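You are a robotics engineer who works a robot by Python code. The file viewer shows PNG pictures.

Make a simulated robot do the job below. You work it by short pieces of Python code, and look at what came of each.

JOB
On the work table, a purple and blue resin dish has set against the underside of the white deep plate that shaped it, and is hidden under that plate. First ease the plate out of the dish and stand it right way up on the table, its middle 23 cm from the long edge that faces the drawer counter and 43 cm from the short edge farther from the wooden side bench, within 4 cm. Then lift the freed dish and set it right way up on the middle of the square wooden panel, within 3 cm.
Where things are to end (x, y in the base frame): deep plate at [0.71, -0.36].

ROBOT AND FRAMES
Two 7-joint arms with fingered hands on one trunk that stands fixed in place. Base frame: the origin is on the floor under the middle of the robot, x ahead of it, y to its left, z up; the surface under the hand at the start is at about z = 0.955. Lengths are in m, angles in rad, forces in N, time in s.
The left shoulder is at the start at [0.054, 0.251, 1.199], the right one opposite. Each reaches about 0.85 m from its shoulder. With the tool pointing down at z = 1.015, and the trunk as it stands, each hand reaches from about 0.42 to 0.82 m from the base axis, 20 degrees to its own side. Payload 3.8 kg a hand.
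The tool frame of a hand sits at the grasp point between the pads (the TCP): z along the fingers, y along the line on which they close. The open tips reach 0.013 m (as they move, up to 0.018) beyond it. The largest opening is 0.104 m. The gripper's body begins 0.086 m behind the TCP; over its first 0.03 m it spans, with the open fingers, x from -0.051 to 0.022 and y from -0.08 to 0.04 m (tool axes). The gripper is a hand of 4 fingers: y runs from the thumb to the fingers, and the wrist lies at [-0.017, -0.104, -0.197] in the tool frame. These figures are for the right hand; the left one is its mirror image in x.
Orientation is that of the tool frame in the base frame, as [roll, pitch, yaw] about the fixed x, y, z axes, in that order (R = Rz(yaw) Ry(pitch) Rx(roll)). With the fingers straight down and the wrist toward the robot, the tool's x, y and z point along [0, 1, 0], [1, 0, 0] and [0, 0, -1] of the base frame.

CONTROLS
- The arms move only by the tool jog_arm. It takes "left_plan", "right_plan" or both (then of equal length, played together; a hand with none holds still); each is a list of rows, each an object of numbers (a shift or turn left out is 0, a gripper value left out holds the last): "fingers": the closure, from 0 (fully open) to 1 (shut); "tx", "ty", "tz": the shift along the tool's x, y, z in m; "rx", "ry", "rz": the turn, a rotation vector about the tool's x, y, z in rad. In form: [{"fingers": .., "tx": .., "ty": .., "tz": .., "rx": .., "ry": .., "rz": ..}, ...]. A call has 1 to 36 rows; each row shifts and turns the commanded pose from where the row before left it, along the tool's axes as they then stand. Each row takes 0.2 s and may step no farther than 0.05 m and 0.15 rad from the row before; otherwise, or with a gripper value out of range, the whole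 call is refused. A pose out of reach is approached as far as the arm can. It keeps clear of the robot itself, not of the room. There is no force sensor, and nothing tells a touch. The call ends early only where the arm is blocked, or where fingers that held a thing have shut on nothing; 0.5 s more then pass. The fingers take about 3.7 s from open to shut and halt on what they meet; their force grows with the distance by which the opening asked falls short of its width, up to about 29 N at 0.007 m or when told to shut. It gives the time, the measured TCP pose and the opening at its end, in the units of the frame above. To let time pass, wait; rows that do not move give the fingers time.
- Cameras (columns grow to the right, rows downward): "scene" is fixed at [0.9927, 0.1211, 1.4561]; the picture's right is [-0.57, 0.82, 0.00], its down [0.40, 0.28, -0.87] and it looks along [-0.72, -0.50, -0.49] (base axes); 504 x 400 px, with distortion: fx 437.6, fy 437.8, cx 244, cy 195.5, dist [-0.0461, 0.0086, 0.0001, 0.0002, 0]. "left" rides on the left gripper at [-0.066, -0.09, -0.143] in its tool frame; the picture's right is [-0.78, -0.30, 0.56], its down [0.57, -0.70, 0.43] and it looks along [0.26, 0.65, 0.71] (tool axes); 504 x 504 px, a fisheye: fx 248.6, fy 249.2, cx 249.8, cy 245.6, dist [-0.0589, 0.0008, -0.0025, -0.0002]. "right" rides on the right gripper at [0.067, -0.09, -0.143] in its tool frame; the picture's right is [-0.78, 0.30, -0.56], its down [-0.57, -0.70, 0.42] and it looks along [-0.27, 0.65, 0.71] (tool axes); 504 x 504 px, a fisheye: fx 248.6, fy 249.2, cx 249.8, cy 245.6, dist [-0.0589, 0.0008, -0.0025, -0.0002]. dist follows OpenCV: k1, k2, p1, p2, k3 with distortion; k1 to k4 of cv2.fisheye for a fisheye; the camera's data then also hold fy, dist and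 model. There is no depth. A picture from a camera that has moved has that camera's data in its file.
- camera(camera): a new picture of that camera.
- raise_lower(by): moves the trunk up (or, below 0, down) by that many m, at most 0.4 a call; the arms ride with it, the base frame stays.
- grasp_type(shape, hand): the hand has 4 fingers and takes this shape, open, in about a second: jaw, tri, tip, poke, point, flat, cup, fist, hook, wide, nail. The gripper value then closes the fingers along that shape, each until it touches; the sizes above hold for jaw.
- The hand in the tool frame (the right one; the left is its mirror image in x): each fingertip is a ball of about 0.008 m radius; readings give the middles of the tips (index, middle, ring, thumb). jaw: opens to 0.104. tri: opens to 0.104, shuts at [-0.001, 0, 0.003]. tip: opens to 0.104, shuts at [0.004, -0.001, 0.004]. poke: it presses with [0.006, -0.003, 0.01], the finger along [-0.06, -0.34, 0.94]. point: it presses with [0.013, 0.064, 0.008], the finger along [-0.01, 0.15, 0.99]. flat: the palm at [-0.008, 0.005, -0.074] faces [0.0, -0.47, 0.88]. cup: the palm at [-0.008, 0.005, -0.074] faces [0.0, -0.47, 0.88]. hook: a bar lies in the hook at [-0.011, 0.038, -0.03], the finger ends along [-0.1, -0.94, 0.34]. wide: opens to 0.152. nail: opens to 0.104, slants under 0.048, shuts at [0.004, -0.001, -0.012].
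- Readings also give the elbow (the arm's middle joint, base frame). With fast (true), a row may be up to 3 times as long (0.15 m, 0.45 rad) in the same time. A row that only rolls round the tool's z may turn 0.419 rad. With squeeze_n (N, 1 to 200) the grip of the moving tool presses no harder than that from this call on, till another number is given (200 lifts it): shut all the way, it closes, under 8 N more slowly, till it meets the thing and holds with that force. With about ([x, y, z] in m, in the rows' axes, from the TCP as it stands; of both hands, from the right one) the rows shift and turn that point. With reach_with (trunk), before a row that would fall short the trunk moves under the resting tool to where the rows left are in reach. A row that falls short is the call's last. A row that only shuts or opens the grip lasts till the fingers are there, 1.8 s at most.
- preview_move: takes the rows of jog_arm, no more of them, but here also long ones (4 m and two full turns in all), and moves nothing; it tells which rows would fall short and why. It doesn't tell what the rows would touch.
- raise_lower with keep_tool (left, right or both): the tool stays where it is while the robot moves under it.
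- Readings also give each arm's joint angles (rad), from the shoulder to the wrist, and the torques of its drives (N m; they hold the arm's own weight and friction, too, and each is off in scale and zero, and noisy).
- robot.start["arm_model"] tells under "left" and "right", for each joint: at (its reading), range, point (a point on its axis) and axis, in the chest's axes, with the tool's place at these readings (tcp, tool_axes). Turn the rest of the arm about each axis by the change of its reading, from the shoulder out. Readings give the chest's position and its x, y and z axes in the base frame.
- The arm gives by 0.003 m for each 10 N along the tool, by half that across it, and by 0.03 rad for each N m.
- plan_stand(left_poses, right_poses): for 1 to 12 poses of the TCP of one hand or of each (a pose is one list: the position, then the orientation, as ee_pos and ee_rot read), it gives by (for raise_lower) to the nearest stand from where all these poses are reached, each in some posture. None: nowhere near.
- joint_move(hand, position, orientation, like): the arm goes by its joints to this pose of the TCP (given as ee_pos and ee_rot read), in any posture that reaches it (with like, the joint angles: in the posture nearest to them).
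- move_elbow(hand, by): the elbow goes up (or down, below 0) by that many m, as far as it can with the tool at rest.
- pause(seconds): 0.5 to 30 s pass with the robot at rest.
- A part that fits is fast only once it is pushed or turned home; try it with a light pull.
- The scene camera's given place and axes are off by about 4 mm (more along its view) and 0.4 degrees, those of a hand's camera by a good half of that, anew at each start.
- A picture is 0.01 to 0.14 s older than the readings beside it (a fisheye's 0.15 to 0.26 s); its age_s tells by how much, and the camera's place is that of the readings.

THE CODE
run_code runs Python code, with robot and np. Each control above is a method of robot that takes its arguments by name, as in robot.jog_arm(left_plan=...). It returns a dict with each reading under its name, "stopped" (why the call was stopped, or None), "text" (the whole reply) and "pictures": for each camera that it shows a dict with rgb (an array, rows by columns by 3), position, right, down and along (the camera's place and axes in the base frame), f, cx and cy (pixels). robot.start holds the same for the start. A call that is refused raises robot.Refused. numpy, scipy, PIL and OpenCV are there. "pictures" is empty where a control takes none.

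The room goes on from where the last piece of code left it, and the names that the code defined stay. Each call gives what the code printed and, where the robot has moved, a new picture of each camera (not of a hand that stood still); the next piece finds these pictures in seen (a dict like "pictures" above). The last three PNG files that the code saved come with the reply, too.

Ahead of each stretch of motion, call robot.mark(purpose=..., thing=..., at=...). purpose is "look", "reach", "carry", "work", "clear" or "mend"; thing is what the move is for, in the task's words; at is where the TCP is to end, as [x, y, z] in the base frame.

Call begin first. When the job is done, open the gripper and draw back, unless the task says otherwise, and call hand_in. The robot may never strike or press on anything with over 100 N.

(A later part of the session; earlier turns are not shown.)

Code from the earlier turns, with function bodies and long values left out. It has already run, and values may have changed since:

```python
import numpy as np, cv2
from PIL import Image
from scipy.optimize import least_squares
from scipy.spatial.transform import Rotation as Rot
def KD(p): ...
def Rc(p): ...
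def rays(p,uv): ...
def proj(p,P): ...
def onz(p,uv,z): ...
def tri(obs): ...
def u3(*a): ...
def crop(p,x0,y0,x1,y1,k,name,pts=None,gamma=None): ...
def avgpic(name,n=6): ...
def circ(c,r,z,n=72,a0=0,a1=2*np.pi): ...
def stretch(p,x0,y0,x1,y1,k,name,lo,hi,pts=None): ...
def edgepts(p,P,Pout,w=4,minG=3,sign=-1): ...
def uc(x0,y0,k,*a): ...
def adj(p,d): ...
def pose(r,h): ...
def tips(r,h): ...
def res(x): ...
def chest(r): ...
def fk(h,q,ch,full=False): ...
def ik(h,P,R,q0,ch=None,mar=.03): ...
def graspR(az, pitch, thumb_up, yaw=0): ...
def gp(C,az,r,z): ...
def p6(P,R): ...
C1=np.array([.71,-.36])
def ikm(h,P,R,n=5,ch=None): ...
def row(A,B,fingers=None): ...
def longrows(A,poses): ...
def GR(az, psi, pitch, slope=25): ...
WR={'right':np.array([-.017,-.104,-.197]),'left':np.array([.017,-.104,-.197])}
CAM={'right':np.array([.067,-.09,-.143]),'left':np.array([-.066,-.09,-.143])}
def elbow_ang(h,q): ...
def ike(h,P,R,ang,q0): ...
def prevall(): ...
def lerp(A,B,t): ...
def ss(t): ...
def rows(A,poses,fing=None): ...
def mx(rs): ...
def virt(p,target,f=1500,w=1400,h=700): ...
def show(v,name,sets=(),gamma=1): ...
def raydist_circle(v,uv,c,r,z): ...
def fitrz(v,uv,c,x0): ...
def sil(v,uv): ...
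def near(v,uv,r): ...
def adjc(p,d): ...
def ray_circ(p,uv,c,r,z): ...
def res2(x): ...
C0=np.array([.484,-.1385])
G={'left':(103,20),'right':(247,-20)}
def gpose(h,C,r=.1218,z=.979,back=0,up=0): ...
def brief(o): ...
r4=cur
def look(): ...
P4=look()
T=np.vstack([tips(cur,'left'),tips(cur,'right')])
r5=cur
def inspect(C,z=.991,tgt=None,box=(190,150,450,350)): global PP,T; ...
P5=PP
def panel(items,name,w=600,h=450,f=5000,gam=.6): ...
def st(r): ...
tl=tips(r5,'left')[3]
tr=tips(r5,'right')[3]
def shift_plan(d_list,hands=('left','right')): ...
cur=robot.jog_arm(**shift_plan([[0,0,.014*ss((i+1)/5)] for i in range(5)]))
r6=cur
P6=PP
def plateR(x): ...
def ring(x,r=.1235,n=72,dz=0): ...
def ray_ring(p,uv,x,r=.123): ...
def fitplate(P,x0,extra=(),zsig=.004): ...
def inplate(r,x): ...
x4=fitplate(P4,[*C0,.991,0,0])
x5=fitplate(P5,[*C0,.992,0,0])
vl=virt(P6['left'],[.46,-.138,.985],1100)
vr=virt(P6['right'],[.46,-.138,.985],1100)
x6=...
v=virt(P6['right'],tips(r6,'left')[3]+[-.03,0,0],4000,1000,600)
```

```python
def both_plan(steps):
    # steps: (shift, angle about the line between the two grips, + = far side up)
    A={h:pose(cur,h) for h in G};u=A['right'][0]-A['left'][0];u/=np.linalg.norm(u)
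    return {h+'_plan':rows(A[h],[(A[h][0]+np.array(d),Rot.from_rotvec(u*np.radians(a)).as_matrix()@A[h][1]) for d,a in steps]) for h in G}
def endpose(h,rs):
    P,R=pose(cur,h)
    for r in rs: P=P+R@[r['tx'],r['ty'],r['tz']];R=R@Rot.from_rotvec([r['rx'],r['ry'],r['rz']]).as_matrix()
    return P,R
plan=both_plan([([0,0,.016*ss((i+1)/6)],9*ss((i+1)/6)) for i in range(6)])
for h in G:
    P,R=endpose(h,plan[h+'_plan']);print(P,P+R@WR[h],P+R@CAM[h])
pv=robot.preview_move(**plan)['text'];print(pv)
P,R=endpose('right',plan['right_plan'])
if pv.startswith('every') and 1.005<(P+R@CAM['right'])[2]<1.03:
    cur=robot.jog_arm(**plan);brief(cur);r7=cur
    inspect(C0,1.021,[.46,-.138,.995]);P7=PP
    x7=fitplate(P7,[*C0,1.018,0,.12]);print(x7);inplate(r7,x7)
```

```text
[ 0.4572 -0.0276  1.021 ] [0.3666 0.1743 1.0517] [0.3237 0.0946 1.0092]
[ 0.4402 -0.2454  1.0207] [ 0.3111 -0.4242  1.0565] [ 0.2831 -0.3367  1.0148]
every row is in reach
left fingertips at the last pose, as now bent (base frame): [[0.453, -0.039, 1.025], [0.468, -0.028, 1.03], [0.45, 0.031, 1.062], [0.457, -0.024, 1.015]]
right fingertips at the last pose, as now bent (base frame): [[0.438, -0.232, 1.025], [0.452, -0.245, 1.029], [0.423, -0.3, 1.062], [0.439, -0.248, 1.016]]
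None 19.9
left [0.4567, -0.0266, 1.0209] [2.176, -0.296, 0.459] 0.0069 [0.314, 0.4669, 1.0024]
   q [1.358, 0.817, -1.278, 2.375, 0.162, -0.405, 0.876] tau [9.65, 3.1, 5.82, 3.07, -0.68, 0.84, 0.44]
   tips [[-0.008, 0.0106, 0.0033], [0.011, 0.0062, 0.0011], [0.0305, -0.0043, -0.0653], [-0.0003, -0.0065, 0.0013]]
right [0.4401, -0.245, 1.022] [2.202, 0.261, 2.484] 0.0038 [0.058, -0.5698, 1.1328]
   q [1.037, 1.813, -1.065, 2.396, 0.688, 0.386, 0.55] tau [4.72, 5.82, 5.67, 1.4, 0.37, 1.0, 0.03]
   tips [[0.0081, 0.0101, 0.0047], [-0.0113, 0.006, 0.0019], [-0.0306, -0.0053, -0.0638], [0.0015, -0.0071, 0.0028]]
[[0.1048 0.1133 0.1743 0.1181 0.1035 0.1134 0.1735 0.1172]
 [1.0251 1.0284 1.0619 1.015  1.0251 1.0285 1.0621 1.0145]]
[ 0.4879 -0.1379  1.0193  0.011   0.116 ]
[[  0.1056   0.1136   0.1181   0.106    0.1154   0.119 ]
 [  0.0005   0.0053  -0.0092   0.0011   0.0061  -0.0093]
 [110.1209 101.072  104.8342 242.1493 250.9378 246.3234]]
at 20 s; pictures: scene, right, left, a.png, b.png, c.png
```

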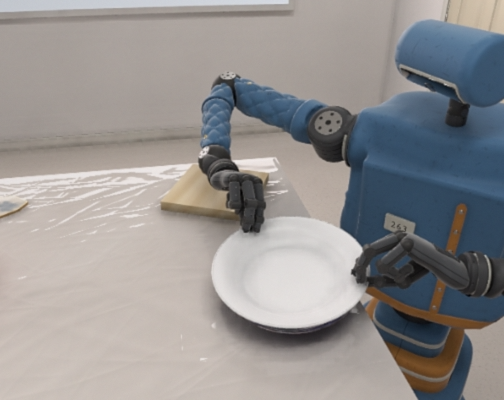

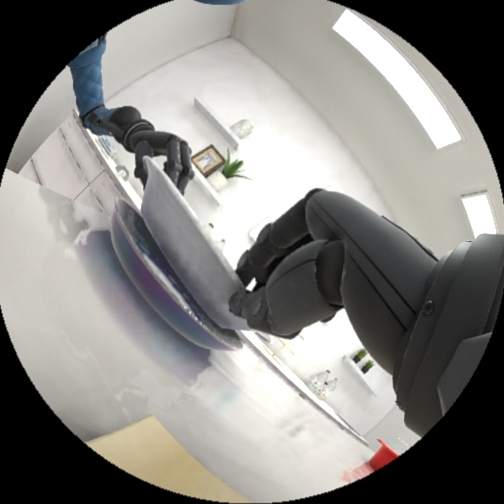

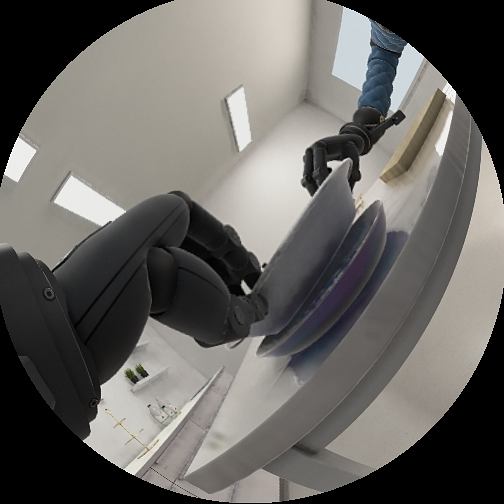

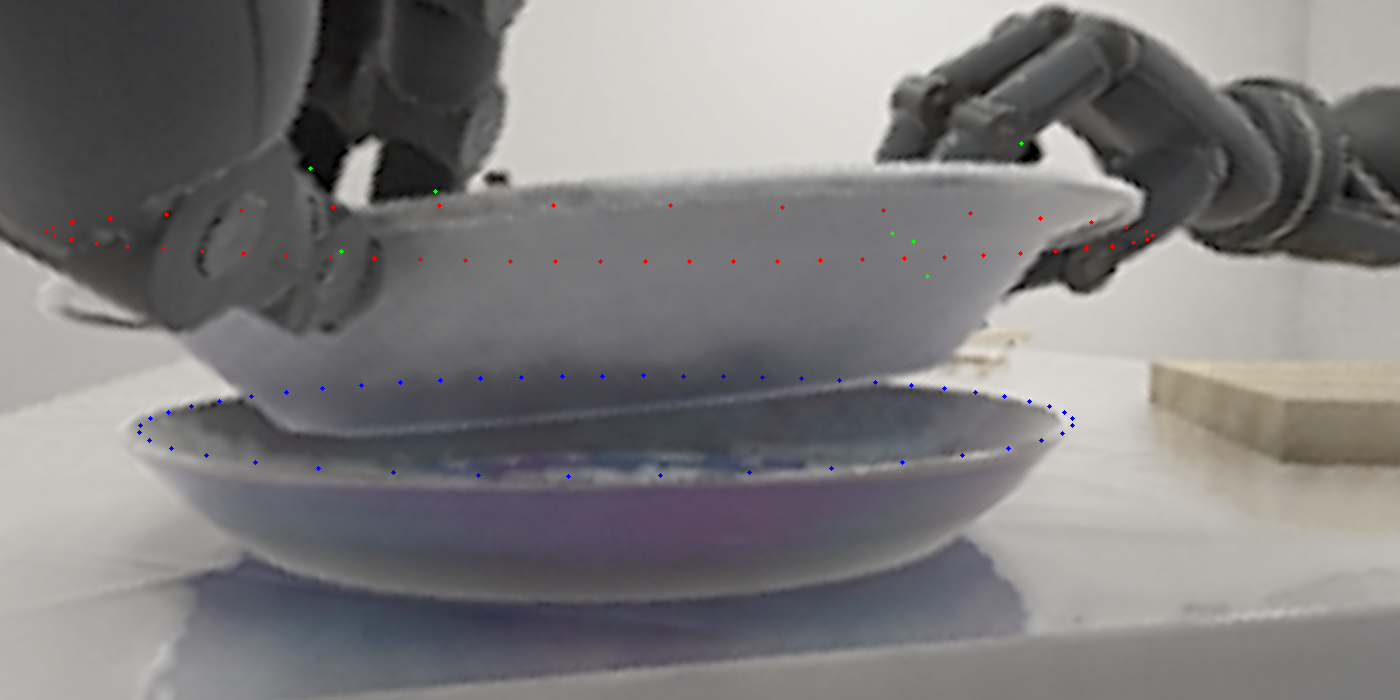

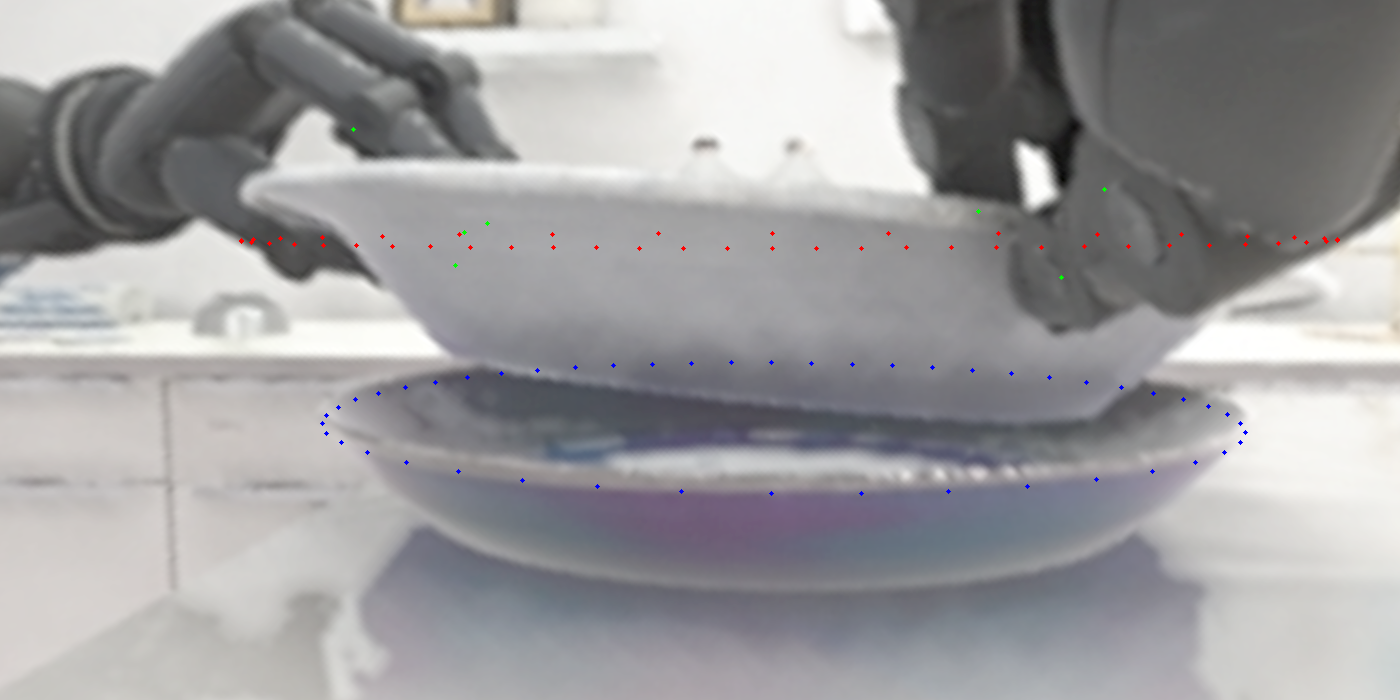

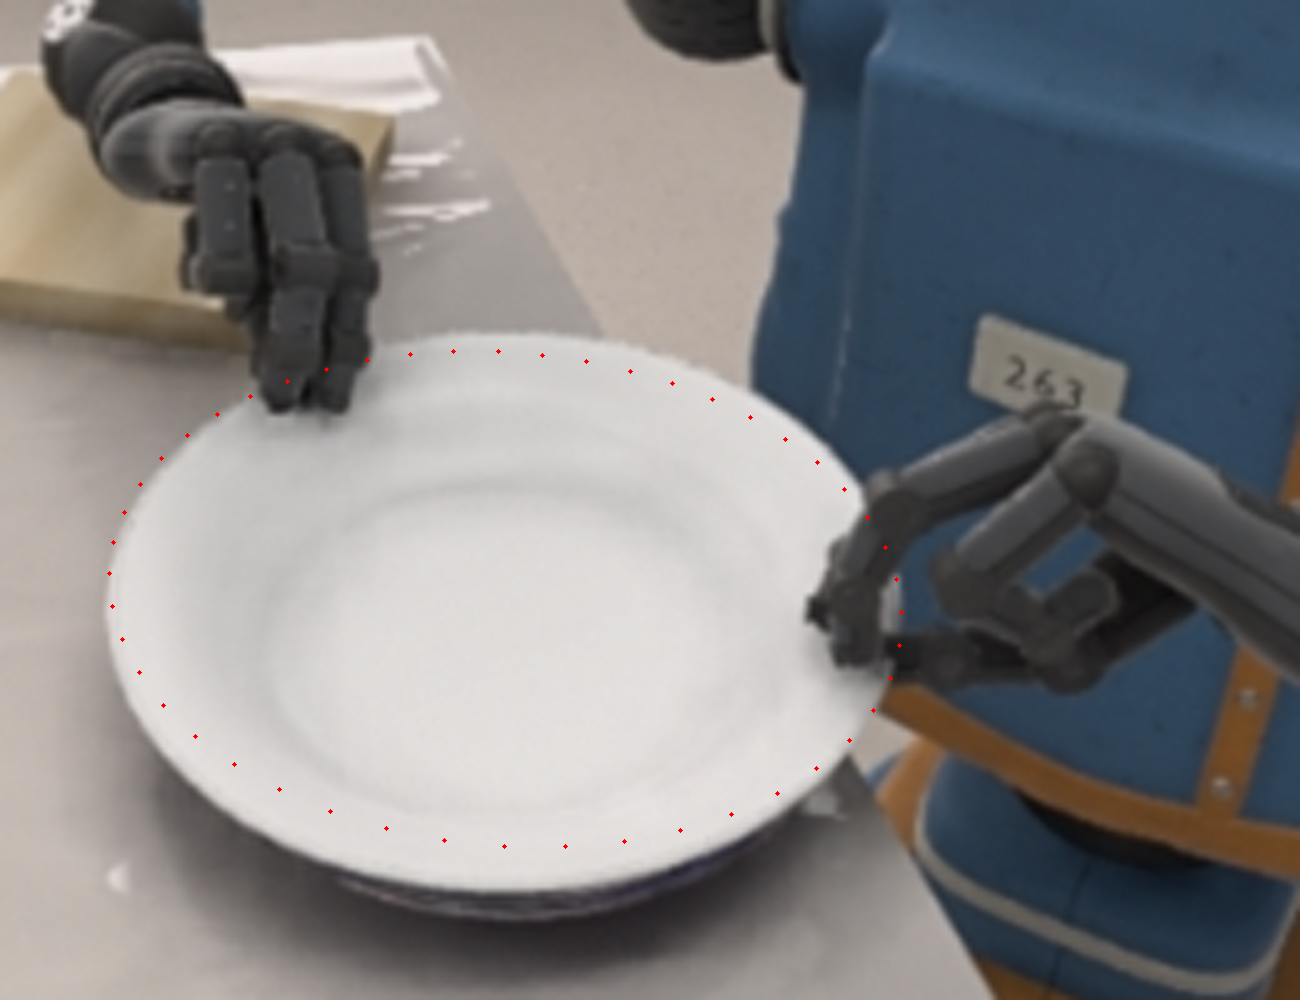

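```python
D=C1-C0-[.001,0]
def clip01(t): return min(1,max(0,t))
N=30;steps=[]
for i in range(N):
    t=(i+1)/N;k=ss(clip01((t-.1)/.9));z=.026*ss(clip01(t/.22))-.032*ss(clip01((t-.72)/.28))
    steps.append(([*(D*k),z],0))
plan=both_plan(steps);print(robot.preview_move(**plan)['text'],mx(plan['right_plan']))
CH=chest(cur)
for h in G:
    q=np.array(cur[h+'_joint angles']);P,R=fk(h,q,CH)
    for i,(d,a) in enumerate(steps):
        qn,e=ik(h,P+d,R,q)
        if i%2: print(h,i,np.round(d,3),np.round(qn,2),round(abs(qn-q).max(),2),round(e,4),elbow_ang(h,qn)[1])
        q=qn
```

```text
every row is in reach
left fingertips at the last pose, as now bent (base frame): [[0.678, -0.261, 1.018], [0.694, -0.248, 1.021], [0.676, -0.191, 1.055], [0.683, -0.246, 1.008]]
right fingertips at the last pose, as now bent (base frame): [[0.663, -0.453, 1.02], [0.675, -0.468, 1.023], [0.647, -0.522, 1.057], [0.664, -0.469, 1.01]] (np.float64(0.017532694976426), np.float64(0.0))
left 1 [ 0.    -0.     0.006] [ 1.38  0.82 -1.28  2.38  0.18 -0.41  0.88] 0.02 0.0 [0.3151 0.4679 1.0068]
left 3 [ 0.001 -0.001  0.017] [ 1.42  0.81 -1.28  2.38  0.22 -0.42  0.88] 0.02 0.0 [0.319  0.4672 1.0163]
left 5 [ 0.008 -0.008  0.025] [ 1.46  0.79 -1.29  2.35  0.24 -0.43  0.88] 0.02 0.0 [0.3271 0.4604 1.0232]
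left 7 [ 0.02  -0.02   0.026] [ 1.47  0.74 -1.3   2.29  0.25 -0.42  0.87] 0.03 0.0 [0.3377 0.4477 1.0237]
left 9 [ 0.038 -0.037  0.026] [ 1.49  0.67 -1.31  2.21  0.25 -0.41  0.87] 0.04 0.0 [0.3506 0.4302 1.0244]
left 11 [ 0.058 -0.057  0.026] [ 1.51  0.59 -1.33  2.1   0.25 -0.38  0.86] 0.05 0.0 [0.3643 0.4087 1.0263]
left 13 [ 0.082 -0.08   0.026] [ 1.54  0.51 -1.35  1.98  0.26 -0.35  0.85] 0.06 0.0 [0.3775 0.3842 1.0295]
left 15 [ 0.106 -0.105  0.026] [ 1.56  0.42 -1.37  1.84  0.27 -0.3   0.84] 0.07 0.0 [0.3892 0.3574 1.0344]
left 17 [ 0.131 -0.129  0.026] [ 1.59  0.33 -1.39  1.69  0.28 -0.24  0.83] 0.08 0.0 [0.3987 0.329  1.0409]
left 19 [ 0.155 -0.153  0.026] [ 1.62  0.24 -1.42  1.54  0.29 -0.18  0.83] 0.08 0.0 [0.4055 0.2997 1.0487]
left 21 [ 0.177 -0.175  0.026] [ 1.65  0.15 -1.45  1.37  0.31 -0.1   0.83] 0.08 0.0 [0.4094 0.2705 1.0573]
left 23 [ 0.197 -0.194  0.02 ] [ 1.66  0.06 -1.48  1.21  0.32 -0.03  0.84] 0.08 0.0 [0.4101 0.2424 1.0605]
left 25 [ 0.212 -0.208  0.009] [ 1.66 -0.02 -1.5   1.07  0.32  0.05  0.84] 0.07 0.0 [0.4082 0.2173 1.059 ]
left 27 [ 0.221 -0.218 -0.001] [ 1.65 -0.08 -1.51  0.95  0.31  0.1   0.84] 0.05 0.0 [0.4053 0.1985 1.0561]
left 29 [ 0.225 -0.221 -0.006] [ 1.65 -0.1  -1.52  0.91  0.31  0.13  0.84] 0.01 0.0 [0.4038 0.1911 1.0546]
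right 1 [ 0.    -0.     0.006] [ 1.03  1.82 -1.04  2.4   0.68  0.38  0.58] 0.02 0.0 [ 0.0565 -0.5678  1.1354]
right 3 [ 0.001 -0.001  0.017] [ 1.02  1.83 -0.99  2.4   0.66  0.38  0.64] 0.03 0.0 [ 0.0546 -0.5669  1.1399]
right 5 [ 0.008 -0.008  0.025] [ 0.99  1.83 -0.93  2.36  0.62  0.39  0.71] 0.04 0.0 [ 0.0563 -0.5665  1.1432]
right 7 [ 0.02  -0.02   0.026] [ 0.94  1.82 -0.88  2.3   0.56  0.43  0.78] 0.04 0.0 [ 0.0628 -0.5673  1.1422]
right 9 [ 0.038 -0.037  0.026] [ 0.88  1.79 -0.82  2.21  0.48  0.48  0.86] 0.05 0.0 [ 0.0723 -0.5685  1.1382]
right 11 [ 0.058 -0.057  0.026] [ 0.82  1.74 -0.74  2.09  0.37  0.53  0.97] 0.06 0.0 [ 0.0848 -0.5702  1.1291]
right 13 [ 0.082 -0.08   0.026] [ 0.77  1.67 -0.66  1.96  0.22  0.59  1.11] 0.08 0.0 [ 0.1    -0.5717  1.1121]
right 15 [ 0.106 -0.105  0.026] [ 0.79  1.56 -0.61  1.81  0.02  0.67  1.28] 0.1 0.0 [ 0.1186 -0.5714  1.0863]
right 17 [ 0.131 -0.129  0.026] [ 0.88  1.45 -0.62  1.65 -0.15  0.77  1.42] 0.08 0.0 [ 0.1415 -0.5673  1.0615]
right 19 [ 0.155 -0.153  0.026] [ 0.99  1.35 -0.65  1.48 -0.28  0.88  1.5 ] 0.09 0.0 [ 0.1674 -0.5599  1.0444]
right 21 [ 0.177 -0.175  0.026] [ 1.09  1.26 -0.68  1.31 -0.37  0.99  1.53] 0.09 0.0 [ 0.1944 -0.5501  1.0347]
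right 23 [ 0.197 -0.194  0.02 ] [ 1.18  1.17 -0.7   1.13 -0.43  1.09  1.52] 0.09 0.0 [ 0.2199 -0.5389  1.0295]
right 25 [ 0.212 -0.208  0.009] [ 1.24  1.1  -0.72  0.96 -0.47  1.19  1.49] 0.08 0.0 [ 0.2421 -0.5271  1.0271]
right 27 [ 0.221 -0.218 -0.001] [ 1.29  1.04 -0.74  0.83 -0.49  1.26  1.46] 0.06 0.0 [ 0.2588 -0.5171  1.0269]
right 29 [ 0.225 -0.221 -0.006] [ 1.31  1.02 -0.74  0.78 -0.5   1.28  1.44] 0.01 0.0 [ 0.2655 -0.5128  1.0272]
at 20 s; pictures: scene
```

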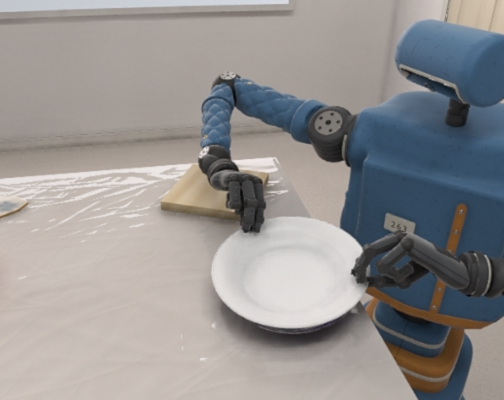

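```python
h='right';print(elbow_ang(h,np.array(cur[h+'_joint angles'])))
for ang in(15,22,28):
    q=np.array(cur[h+'_joint angles']);P,R=fk(h,q,CH);q,e=ike(h,P,R,ang,q);print(ang,np.round(q,2),elbow_ang(h,q)[1])
    for i,(d,a) in enumerate(steps+[([*D,-.02],0),([*D,-.036],0)]):
        qn,e=ik(h,P+d,R,q)
        if i%4==3: print('  ',i,np.round(qn,2),round(abs(qn-q).max(),2),round(e,4),elbow_ang(h,qn)[1])
        q=qn
```

```text
(np.float64(13.20023905775779), array([ 0.0578, -0.5683,  1.1333]))
15 [ 0.94  1.83 -0.98  2.4   0.75  0.41  0.49] [ 0.0598 -0.5671  1.1417]
   3 [ 0.93  1.85 -0.92  2.4   0.73  0.4   0.57] 0.03 0.0 [ 0.0562 -0.5655  1.149 ]
   7 [ 0.84  1.84 -0.8   2.3   0.63  0.45  0.71] 0.04 0.0 [ 0.0643 -0.5656  1.1521]
   11 [ 0.69  1.77 -0.64  2.09  0.44  0.55  0.9 ] 0.06 0.0 [ 0.0862 -0.5687  1.1396]
   15 [ 0.62  1.56 -0.44  1.81  0.02  0.67  1.29] 0.15 0.0 [ 0.1186 -0.5714  1.0856]
   19 [ 0.91  1.32 -0.54  1.48 -0.34  0.89  1.54] 0.09 0.0 [ 0.1689 -0.5581  1.0354]
   23 [ 1.13  1.15 -0.61  1.13 -0.49  1.11  1.56] 0.09 0.0 [ 0.222  -0.5362  1.0218]
   27 [ 1.26  1.02 -0.65  0.83 -0.56  1.27  1.48] 0.06 0.0 [ 0.2607 -0.5146  1.0212]
   31 [ 1.22  0.98 -0.64  0.75 -0.55  1.31  1.4 ] 0.03 0.0 [ 0.2675 -0.507   1.0103]
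22 [ 0.65  1.9  -0.76  2.4   0.95  0.49  0.31] [ 0.069  -0.5608  1.1735]
   3 [ 0.65  1.93 -0.71  2.4   0.95  0.49  0.38] 0.02 0.0 [ 0.0644 -0.5575  1.1837]
   7 [ 0.57  1.94 -0.62  2.3   0.87  0.54  0.5 ] 0.04 0.0 [ 0.0723 -0.5561  1.1893]
   11 [ 0.39  1.9  -0.45  2.09  0.73  0.64  0.66] 0.06 0.0 [ 0.0953 -0.5583  1.1836]
   15 [ 0.03  1.88 -0.12  1.81  0.63  0.78  0.8 ] 0.11 0.0 [ 0.1315 -0.5572  1.1772]
   19 [-0.38  1.99  0.15  1.48  0.71  1.    0.83] 0.09 0.0 [ 0.1843 -0.5417  1.1871]
   23 [-0.69  2.11  0.28  1.13  0.81  1.21  0.88] 0.09 0.0 [ 0.2389 -0.5211  1.1773]
   27 [-0.95  2.2   0.37  0.83  0.9   1.37  0.92] 0.06 0.0 [ 0.2792 -0.5034  1.1466]
   31 [-1.09  2.22  0.41  0.75  0.95  1.41  0.88] 0.05 0.0 [ 0.2915 -0.4983  1.1222]
28 [ 0.48  1.97 -0.64  2.4   1.07  0.58  0.21] [ 0.0787 -0.5528  1.1996]
   3 [ 0.49  2.01 -0.61  2.4   1.08  0.59  0.26] 0.02 0.0 [ 0.0737 -0.5477  1.2122]
   7 [ 0.42  2.03 -0.54  2.3   1.01  0.64  0.38] 0.04 0.0 [ 0.0816 -0.5451  1.2189]
   11 [ 0.26  2.01 -0.4   2.09  0.9   0.73  0.52] 0.06 0.0 [ 0.1058 -0.546   1.2157]
   15 [-0.03  2.01 -0.18  1.81  0.82  0.87  0.66] 0.08 0.0 [ 0.1434 -0.5435  1.2104]
   19 [-0.36  2.07  0.03  1.48  0.84  1.06  0.75] 0.09 0.0 [ 0.1938 -0.531   1.2066]
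   23 [-0.67  2.16  0.17  1.13  0.91  1.26  0.84] 0.09 0.0 [ 0.2459 -0.5133  1.1877]
   27 [-0.93  2.23  0.27  0.83  0.99  1.4   0.9 ] 0.06 0.0 [ 0.2843 -0.4982  1.1523]
   31 [-1.07  2.25  0.31  0.75  1.03  1.44  0.87] 0.05 0.0 [ 0.2961 -0.4938  1.1265]
at 20 s; pictures: none, as the robot has not moved
```

```python
cur=robot.move_elbow(hand='right',by=0.06);brief(cur)
plan=both_plan(steps);pv=robot.preview_move(**plan)['text'];print(pv)
print(robot.preview_move(**both_plan(steps+[([*D,-.02],-4),([*D,-.035],-9)]))['text'])
PP=look();x8=fitplate(PP,x7);print(x8);inplate(cur,x8)
```

```text
None 21.3
left [0.4569, -0.0266, 1.0206] [2.177, -0.295, 0.46] 0.0065 [0.3106, 0.4626, 1.0034]
   q [1.358, 0.815, -1.278, 2.375, 0.164, -0.407, 0.876] tau [9.49, 2.92, 5.85, 2.88, -0.64, 0.9, 0.42]
   tips [[-0.008, 0.0106, 0.0033], [0.011, 0.0062, 0.0011], [0.0305, -0.0043, -0.0653], [-0.0003, -0.0065, 0.0013]]
right [0.4399, -0.2453, 1.0209] [2.203, 0.26, 2.485] 0.0042 [0.0734, -0.5559, 1.1913]
   q [0.515, 1.955, -0.67, 2.398, 1.044, 0.559, 0.229] tau [5.9, 7.91, 5.25, 0.78, 0.25, 1.28, 0.04]
   tips [[0.0081, 0.0101, 0.0047], [-0.0113, 0.006, 0.0019], [-0.0306, -0.0053, -0.0638], [0.0015, -0.0071, 0.0028]]
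every row is in reach
left fingertips at the last pose, as now bent (base frame): [[0.678, -0.261, 1.019], [0.693, -0.249, 1.022], [0.675, -0.191, 1.056], [0.682, -0.246, 1.009]]
right fingertips at the last pose, as now bent (base frame): [[0.663, -0.454, 1.02], [0.675, -0.469, 1.023], [0.647, -0.522, 1.057], [0.664, -0.469, 1.01]]
every row is in reach
left fingertips at the last pose, as now bent (base frame): [[0.679, -0.261, 0.99], [0.694, -0.248, 0.991], [0.682, -0.191, 1.028], [0.682, -0.246, 0.98]]
right fingertips at the last pose, as now bent (base frame): [[0.663, -0.454, 0.992], [0.676, -0.469, 0.992], [0.654, -0.523, 1.03], [0.663, -0.469, 0.981]]
[ 0.4875 -0.138   1.0185  0.0151  0.1215]
[[  0.1056   0.1136   0.1181   0.1061   0.1155   0.1191]
 [  0.0005   0.0053  -0.0092   0.0009   0.006   -0.0093]
 [109.8145 100.7975 104.5502 242.2856 251.0453 246.4722]]
at 21 s; pictures: scene
```

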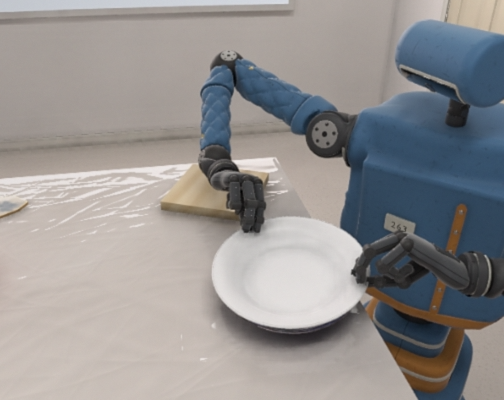

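```python
cur=robot.jog_arm(**plan);brief(cur);r9=cur
PP=look();P9=PP;x9=fitplate(PP,x8+[*D,-.006,0,0]);print(x9);inplate(cur,x9)
T=np.vstack([tips(cur,'left'),tips(cur,'right')])
for h,n in(('left','a.png'),('right','b.png')): show(virt(PP[h],[C1[0]-.02,C1[1],.99],1100),n,[(ring(x9,.1255,48),(255,0,0)),(circ(C1,.08,.955,48),(0,0,255)),(T,(0,255,0))],.8)
crop(PP['scene'],0,140,400,380,4,'c.png')
```

```text
None 27.6
left [0.684, -0.2496, 1.0132] [2.176, -0.293, 0.46] 0.0061 [0.4028, 0.1911, 1.0552]
   q [1.649, -0.098, -1.524, 0.909, 0.368, 0.129, 0.789] tau [16.2, 0.21, 5.41, 2.08, -0.21, 0.86, 0.39]
   tips [[-0.008, 0.0106, 0.0033], [0.011, 0.008, 0.0018], [0.0305, -0.0043, -0.0653], [0.0004, -0.0066, 0.0012]]
right [0.6667, -0.4688, 1.015] [2.201, 0.259, 2.485] 0.0038 [0.2864, -0.4995, 1.1409]
   q [-0.979, 2.225, 0.339, 0.787, 0.951, 1.4, 0.922] tau [15.25, 5.32, 4.43, -3.8, 1.21, 0.67, 0.04]
   tips [[0.0089, 0.0103, 0.0035], [-0.0113, 0.006, 0.0019], [-0.0306, -0.0053, -0.0638], [0.0013, -0.0064, 0.0009]]
[ 0.7127 -0.3629  1.0102  0.007   0.1234]
[[  0.1068   0.1136   0.1199   0.1049   0.1138   0.1183]
 [  0.0023   0.0084  -0.007    0.0031   0.0076  -0.0062]
 [108.6074  99.7778 103.2319 241.9085 251.4456 246.4419]]
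at 28 s; pictures: scene, right, left, a.png, b.png, c.png
```

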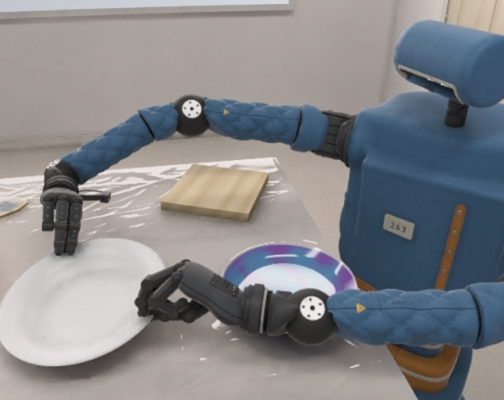

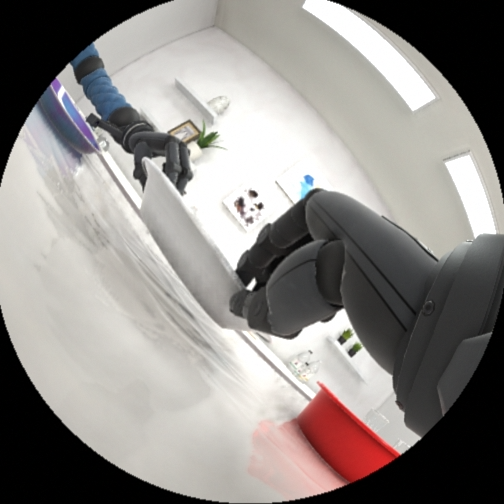

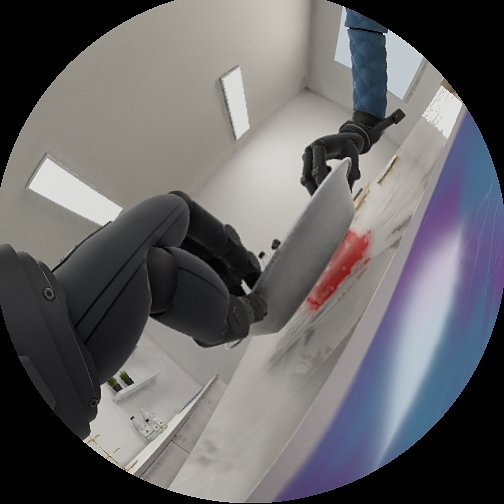

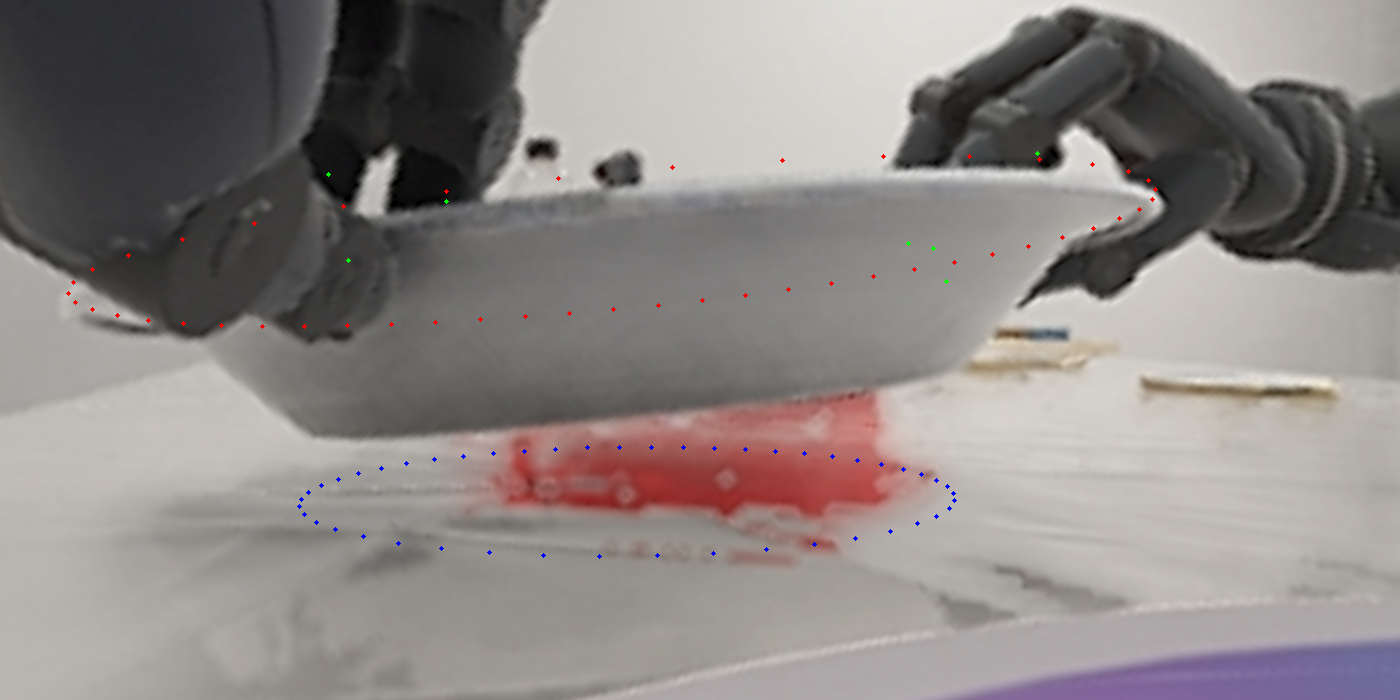

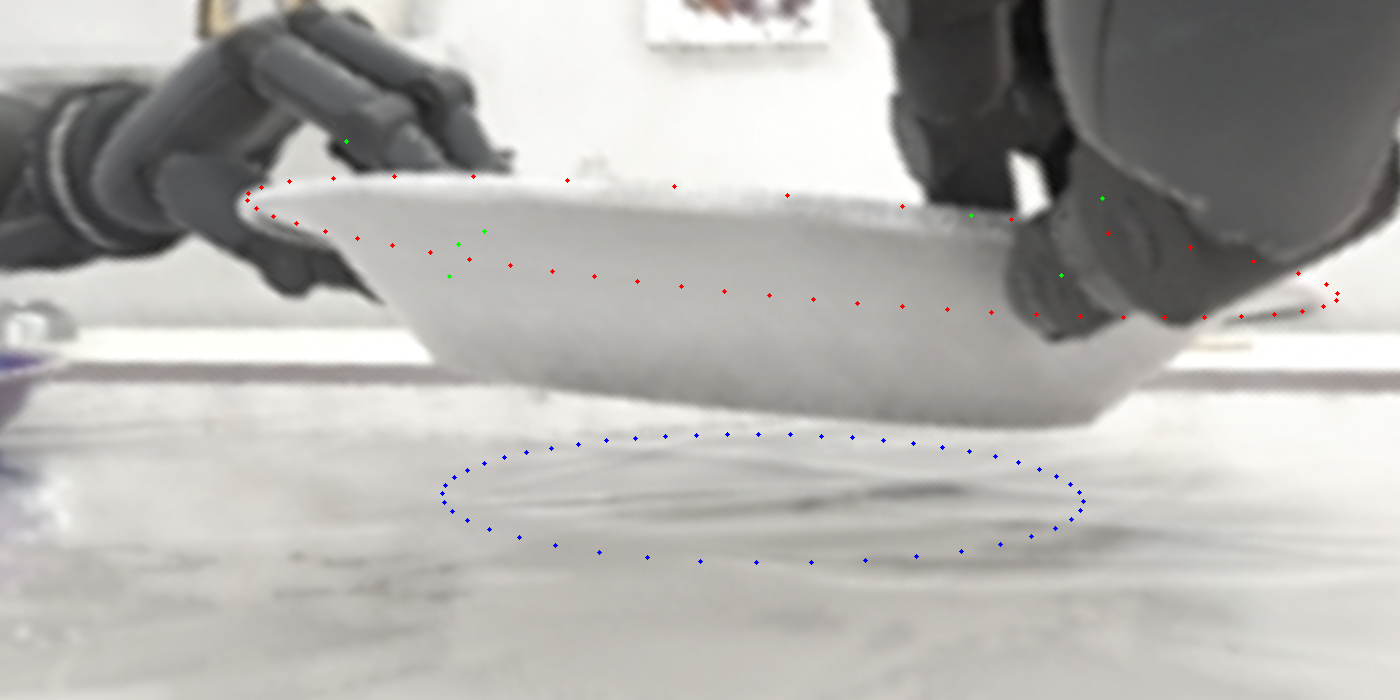

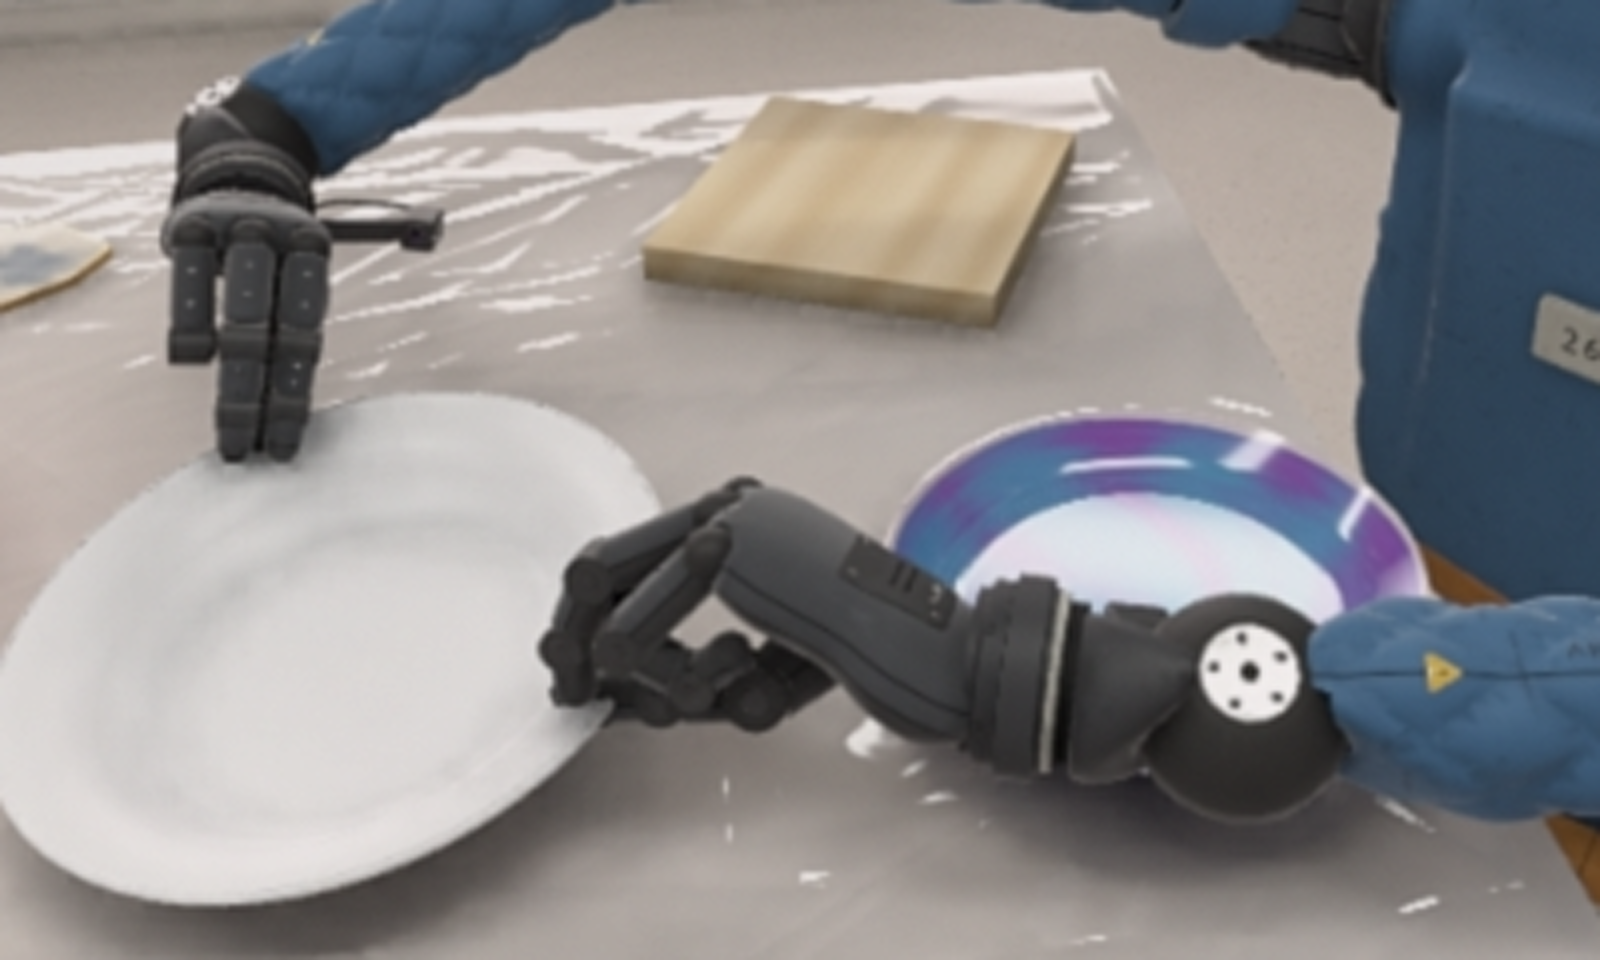

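```python
vl=virt(P9['left'],[C1[0]-.02,C1[1],.99],1100);vr=virt(P9['right'],[C1[0]-.02,C1[1],.99],1100)
x9b=fitplate(P9,x9,[(vl,[(450,215),(650,195),(850,181),(1050,179),(1160,205),(62,305)]),(vr,[(240,207),(450,185),(700,194),(950,215),(1335,297)])]);print(x9b)
for v,uv in((vl,[(320,437),(500,430),(700,409),(900,386),(950,373)]),(vr,[(450,372),(600,396),(800,412),(1000,427),(1090,425)])):
    o=least_squares(lambda y:[np.linalg.norm(proj(v,ring(x9b,y[0],2000,y[1]))-u,axis=1).min() for u in np.array(uv,float)],[.08,-.032],x_scale=.001,diff_step=1e-3);print(o.x,o.fun)
inplate(cur,x9b)
N=9;st2=[([0,0,-.0265*ss((i+1)/N)],-12*ss(clip01((i+1)/(N-1)))) for i in range(N)]
plan=both_plan(st2);print(robot.preview_move(**plan)['text'])
for n in range(1,N+1):
    P,R=endpose('left',plan['left_plan'][:n]);print(P,P+R@WR['left'],P+R@CAM['left'])
```

```text
[ 0.7112 -0.3642  1.0086 -0.004   0.121 ]
[ 0.0872 -0.0331] [1.7693 0.4177 0.5968 0.423  2.8883]
[ 0.082  -0.0312] [2.2449 2.9396 0.6028 0.4433 0.3455]
[[  0.1076   0.1145   0.1209   0.1032   0.1123   0.1166]
 [  0.0054   0.0115  -0.0038   0.0041   0.0084  -0.0054]
 [107.7743  99.0643 102.531  242.2624 251.9278 246.7951]]
every row is in reach
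left fingertips at the last pose, as now bent (base frame): [[0.679, -0.261, 0.993], [0.695, -0.25, 0.993], [0.684, -0.191, 1.031], [0.682, -0.245, 0.983]]
right fingertips at the last pose, as now bent (base frame): [[0.663, -0.455, 0.995], [0.677, -0.469, 0.994], [0.656, -0.523, 1.033], [0.662, -0.469, 0.985]]
[ 0.684  -0.2496  1.0123] [ 0.5938 -0.0476  1.0436] [ 0.5504 -0.1273  1.0015]
[ 0.684  -0.2496  1.0099] [ 0.5946 -0.0476  1.0436] [ 0.5503 -0.1273  1.0025]
[ 0.684  -0.2496  1.0063] [ 0.5959 -0.0477  1.0436] [ 0.5501 -0.1272  1.0038]
[ 0.684  -0.2496  1.0021] [ 0.5974 -0.0478  1.0434] [ 0.5502 -0.1272  1.0051]
[ 0.684  -0.2496  0.9978] [ 0.5992 -0.0479  1.0429] [ 0.5504 -0.1272  1.0062]
[ 0.684  -0.2496  0.9936] [ 0.6008 -0.048   1.0421] [ 0.5508 -0.1272  1.0068]
[ 0.684  -0.2496  0.99  ] [ 0.602  -0.0481  1.0409] [ 0.5512 -0.1272  1.0066]
[ 0.684  -0.2496  0.9876] [ 0.6025 -0.0481  1.0393] [ 0.5514 -0.1272  1.0055]
[ 0.684  -0.2496  0.9867] [ 0.6025 -0.0481  1.0384] [ 0.5514 -0.1272  1.0046]
at 28 s; pictures: scene
```

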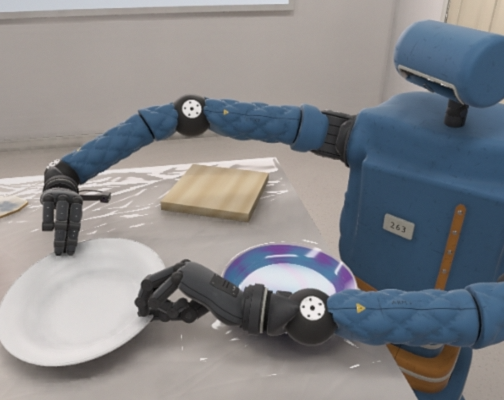

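```python
N=10;st2=[([0,0,-.0275*ss((i+1)/N)],-12*ss(clip01((i+1)/(N-1)))) for i in range(N)]
cur=robot.jog_arm(**both_plan(st2));brief(cur);r10=cur
PP=look();P10=PP;x10=fitplate(PP,[.71,-.362,.988,0,0]);print(x10);inplate(cur,x10)
T=np.vstack([tips(cur,'left'),tips(cur,'right')])
for h,n in(('left','a.png'),('right','b.png')): show(virt(PP[h],[C1[0]-.02,C1[1],.98],1100),n,[(ring(x10,.1255,48),(255,0,0)),(circ(x10[:2],.084,.955,48),(0,0,255)),(T,(0,255,0))],.8)
crop(PP['scene'],0,140,400,400,4,'c.png')
```

```text
None 30.2
left [0.6834, -0.2493, 0.9881] [2.278, -0.123, 0.44] 0.0073 [0.4055, 0.1775, 1.0769]
   q [1.733, -0.133, -1.726, 0.834, 0.485, 0.176, 1.035] tau [14.0, 2.92, 3.28, -0.34, -0.21, -0.08, 0.48]
   tips [[-0.008, 0.0106, 0.0033], [0.0109, 0.0102, 0.0033], [0.0305, -0.0043, -0.0653], [0.0003, -0.0059, -0.0004]]
right [0.6651, -0.4663, 0.9891] [2.305, 0.09, 2.497] 0.005 [0.3015, -0.49, 1.1345]
   q [-1.03, 2.271, 0.3, 0.719, 0.934, 1.401, 1.11] tau [13.54, 3.16, 1.67, -3.96, 0.2, 0.0, 0.34]
   tips [[0.0078, 0.009, 0.0033], [-0.0113, 0.0098, 0.0032], [-0.0306, -0.0053, -0.0638], [0.0005, -0.0069, 0.0015]]
[ 0.7128 -0.3614  0.9899  0.002   0.0166]
[[  0.1053   0.1094   0.1201   0.1054   0.1096   0.1187]
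 [  0.0024   0.0047  -0.0067   0.0024   0.005   -0.0075]
 [108.4478  98.6563 104.6468 242.1722 252.0265 245.252 ]]
at 30 s; pictures: scene, right, left, a.png, b.png, c.png
```

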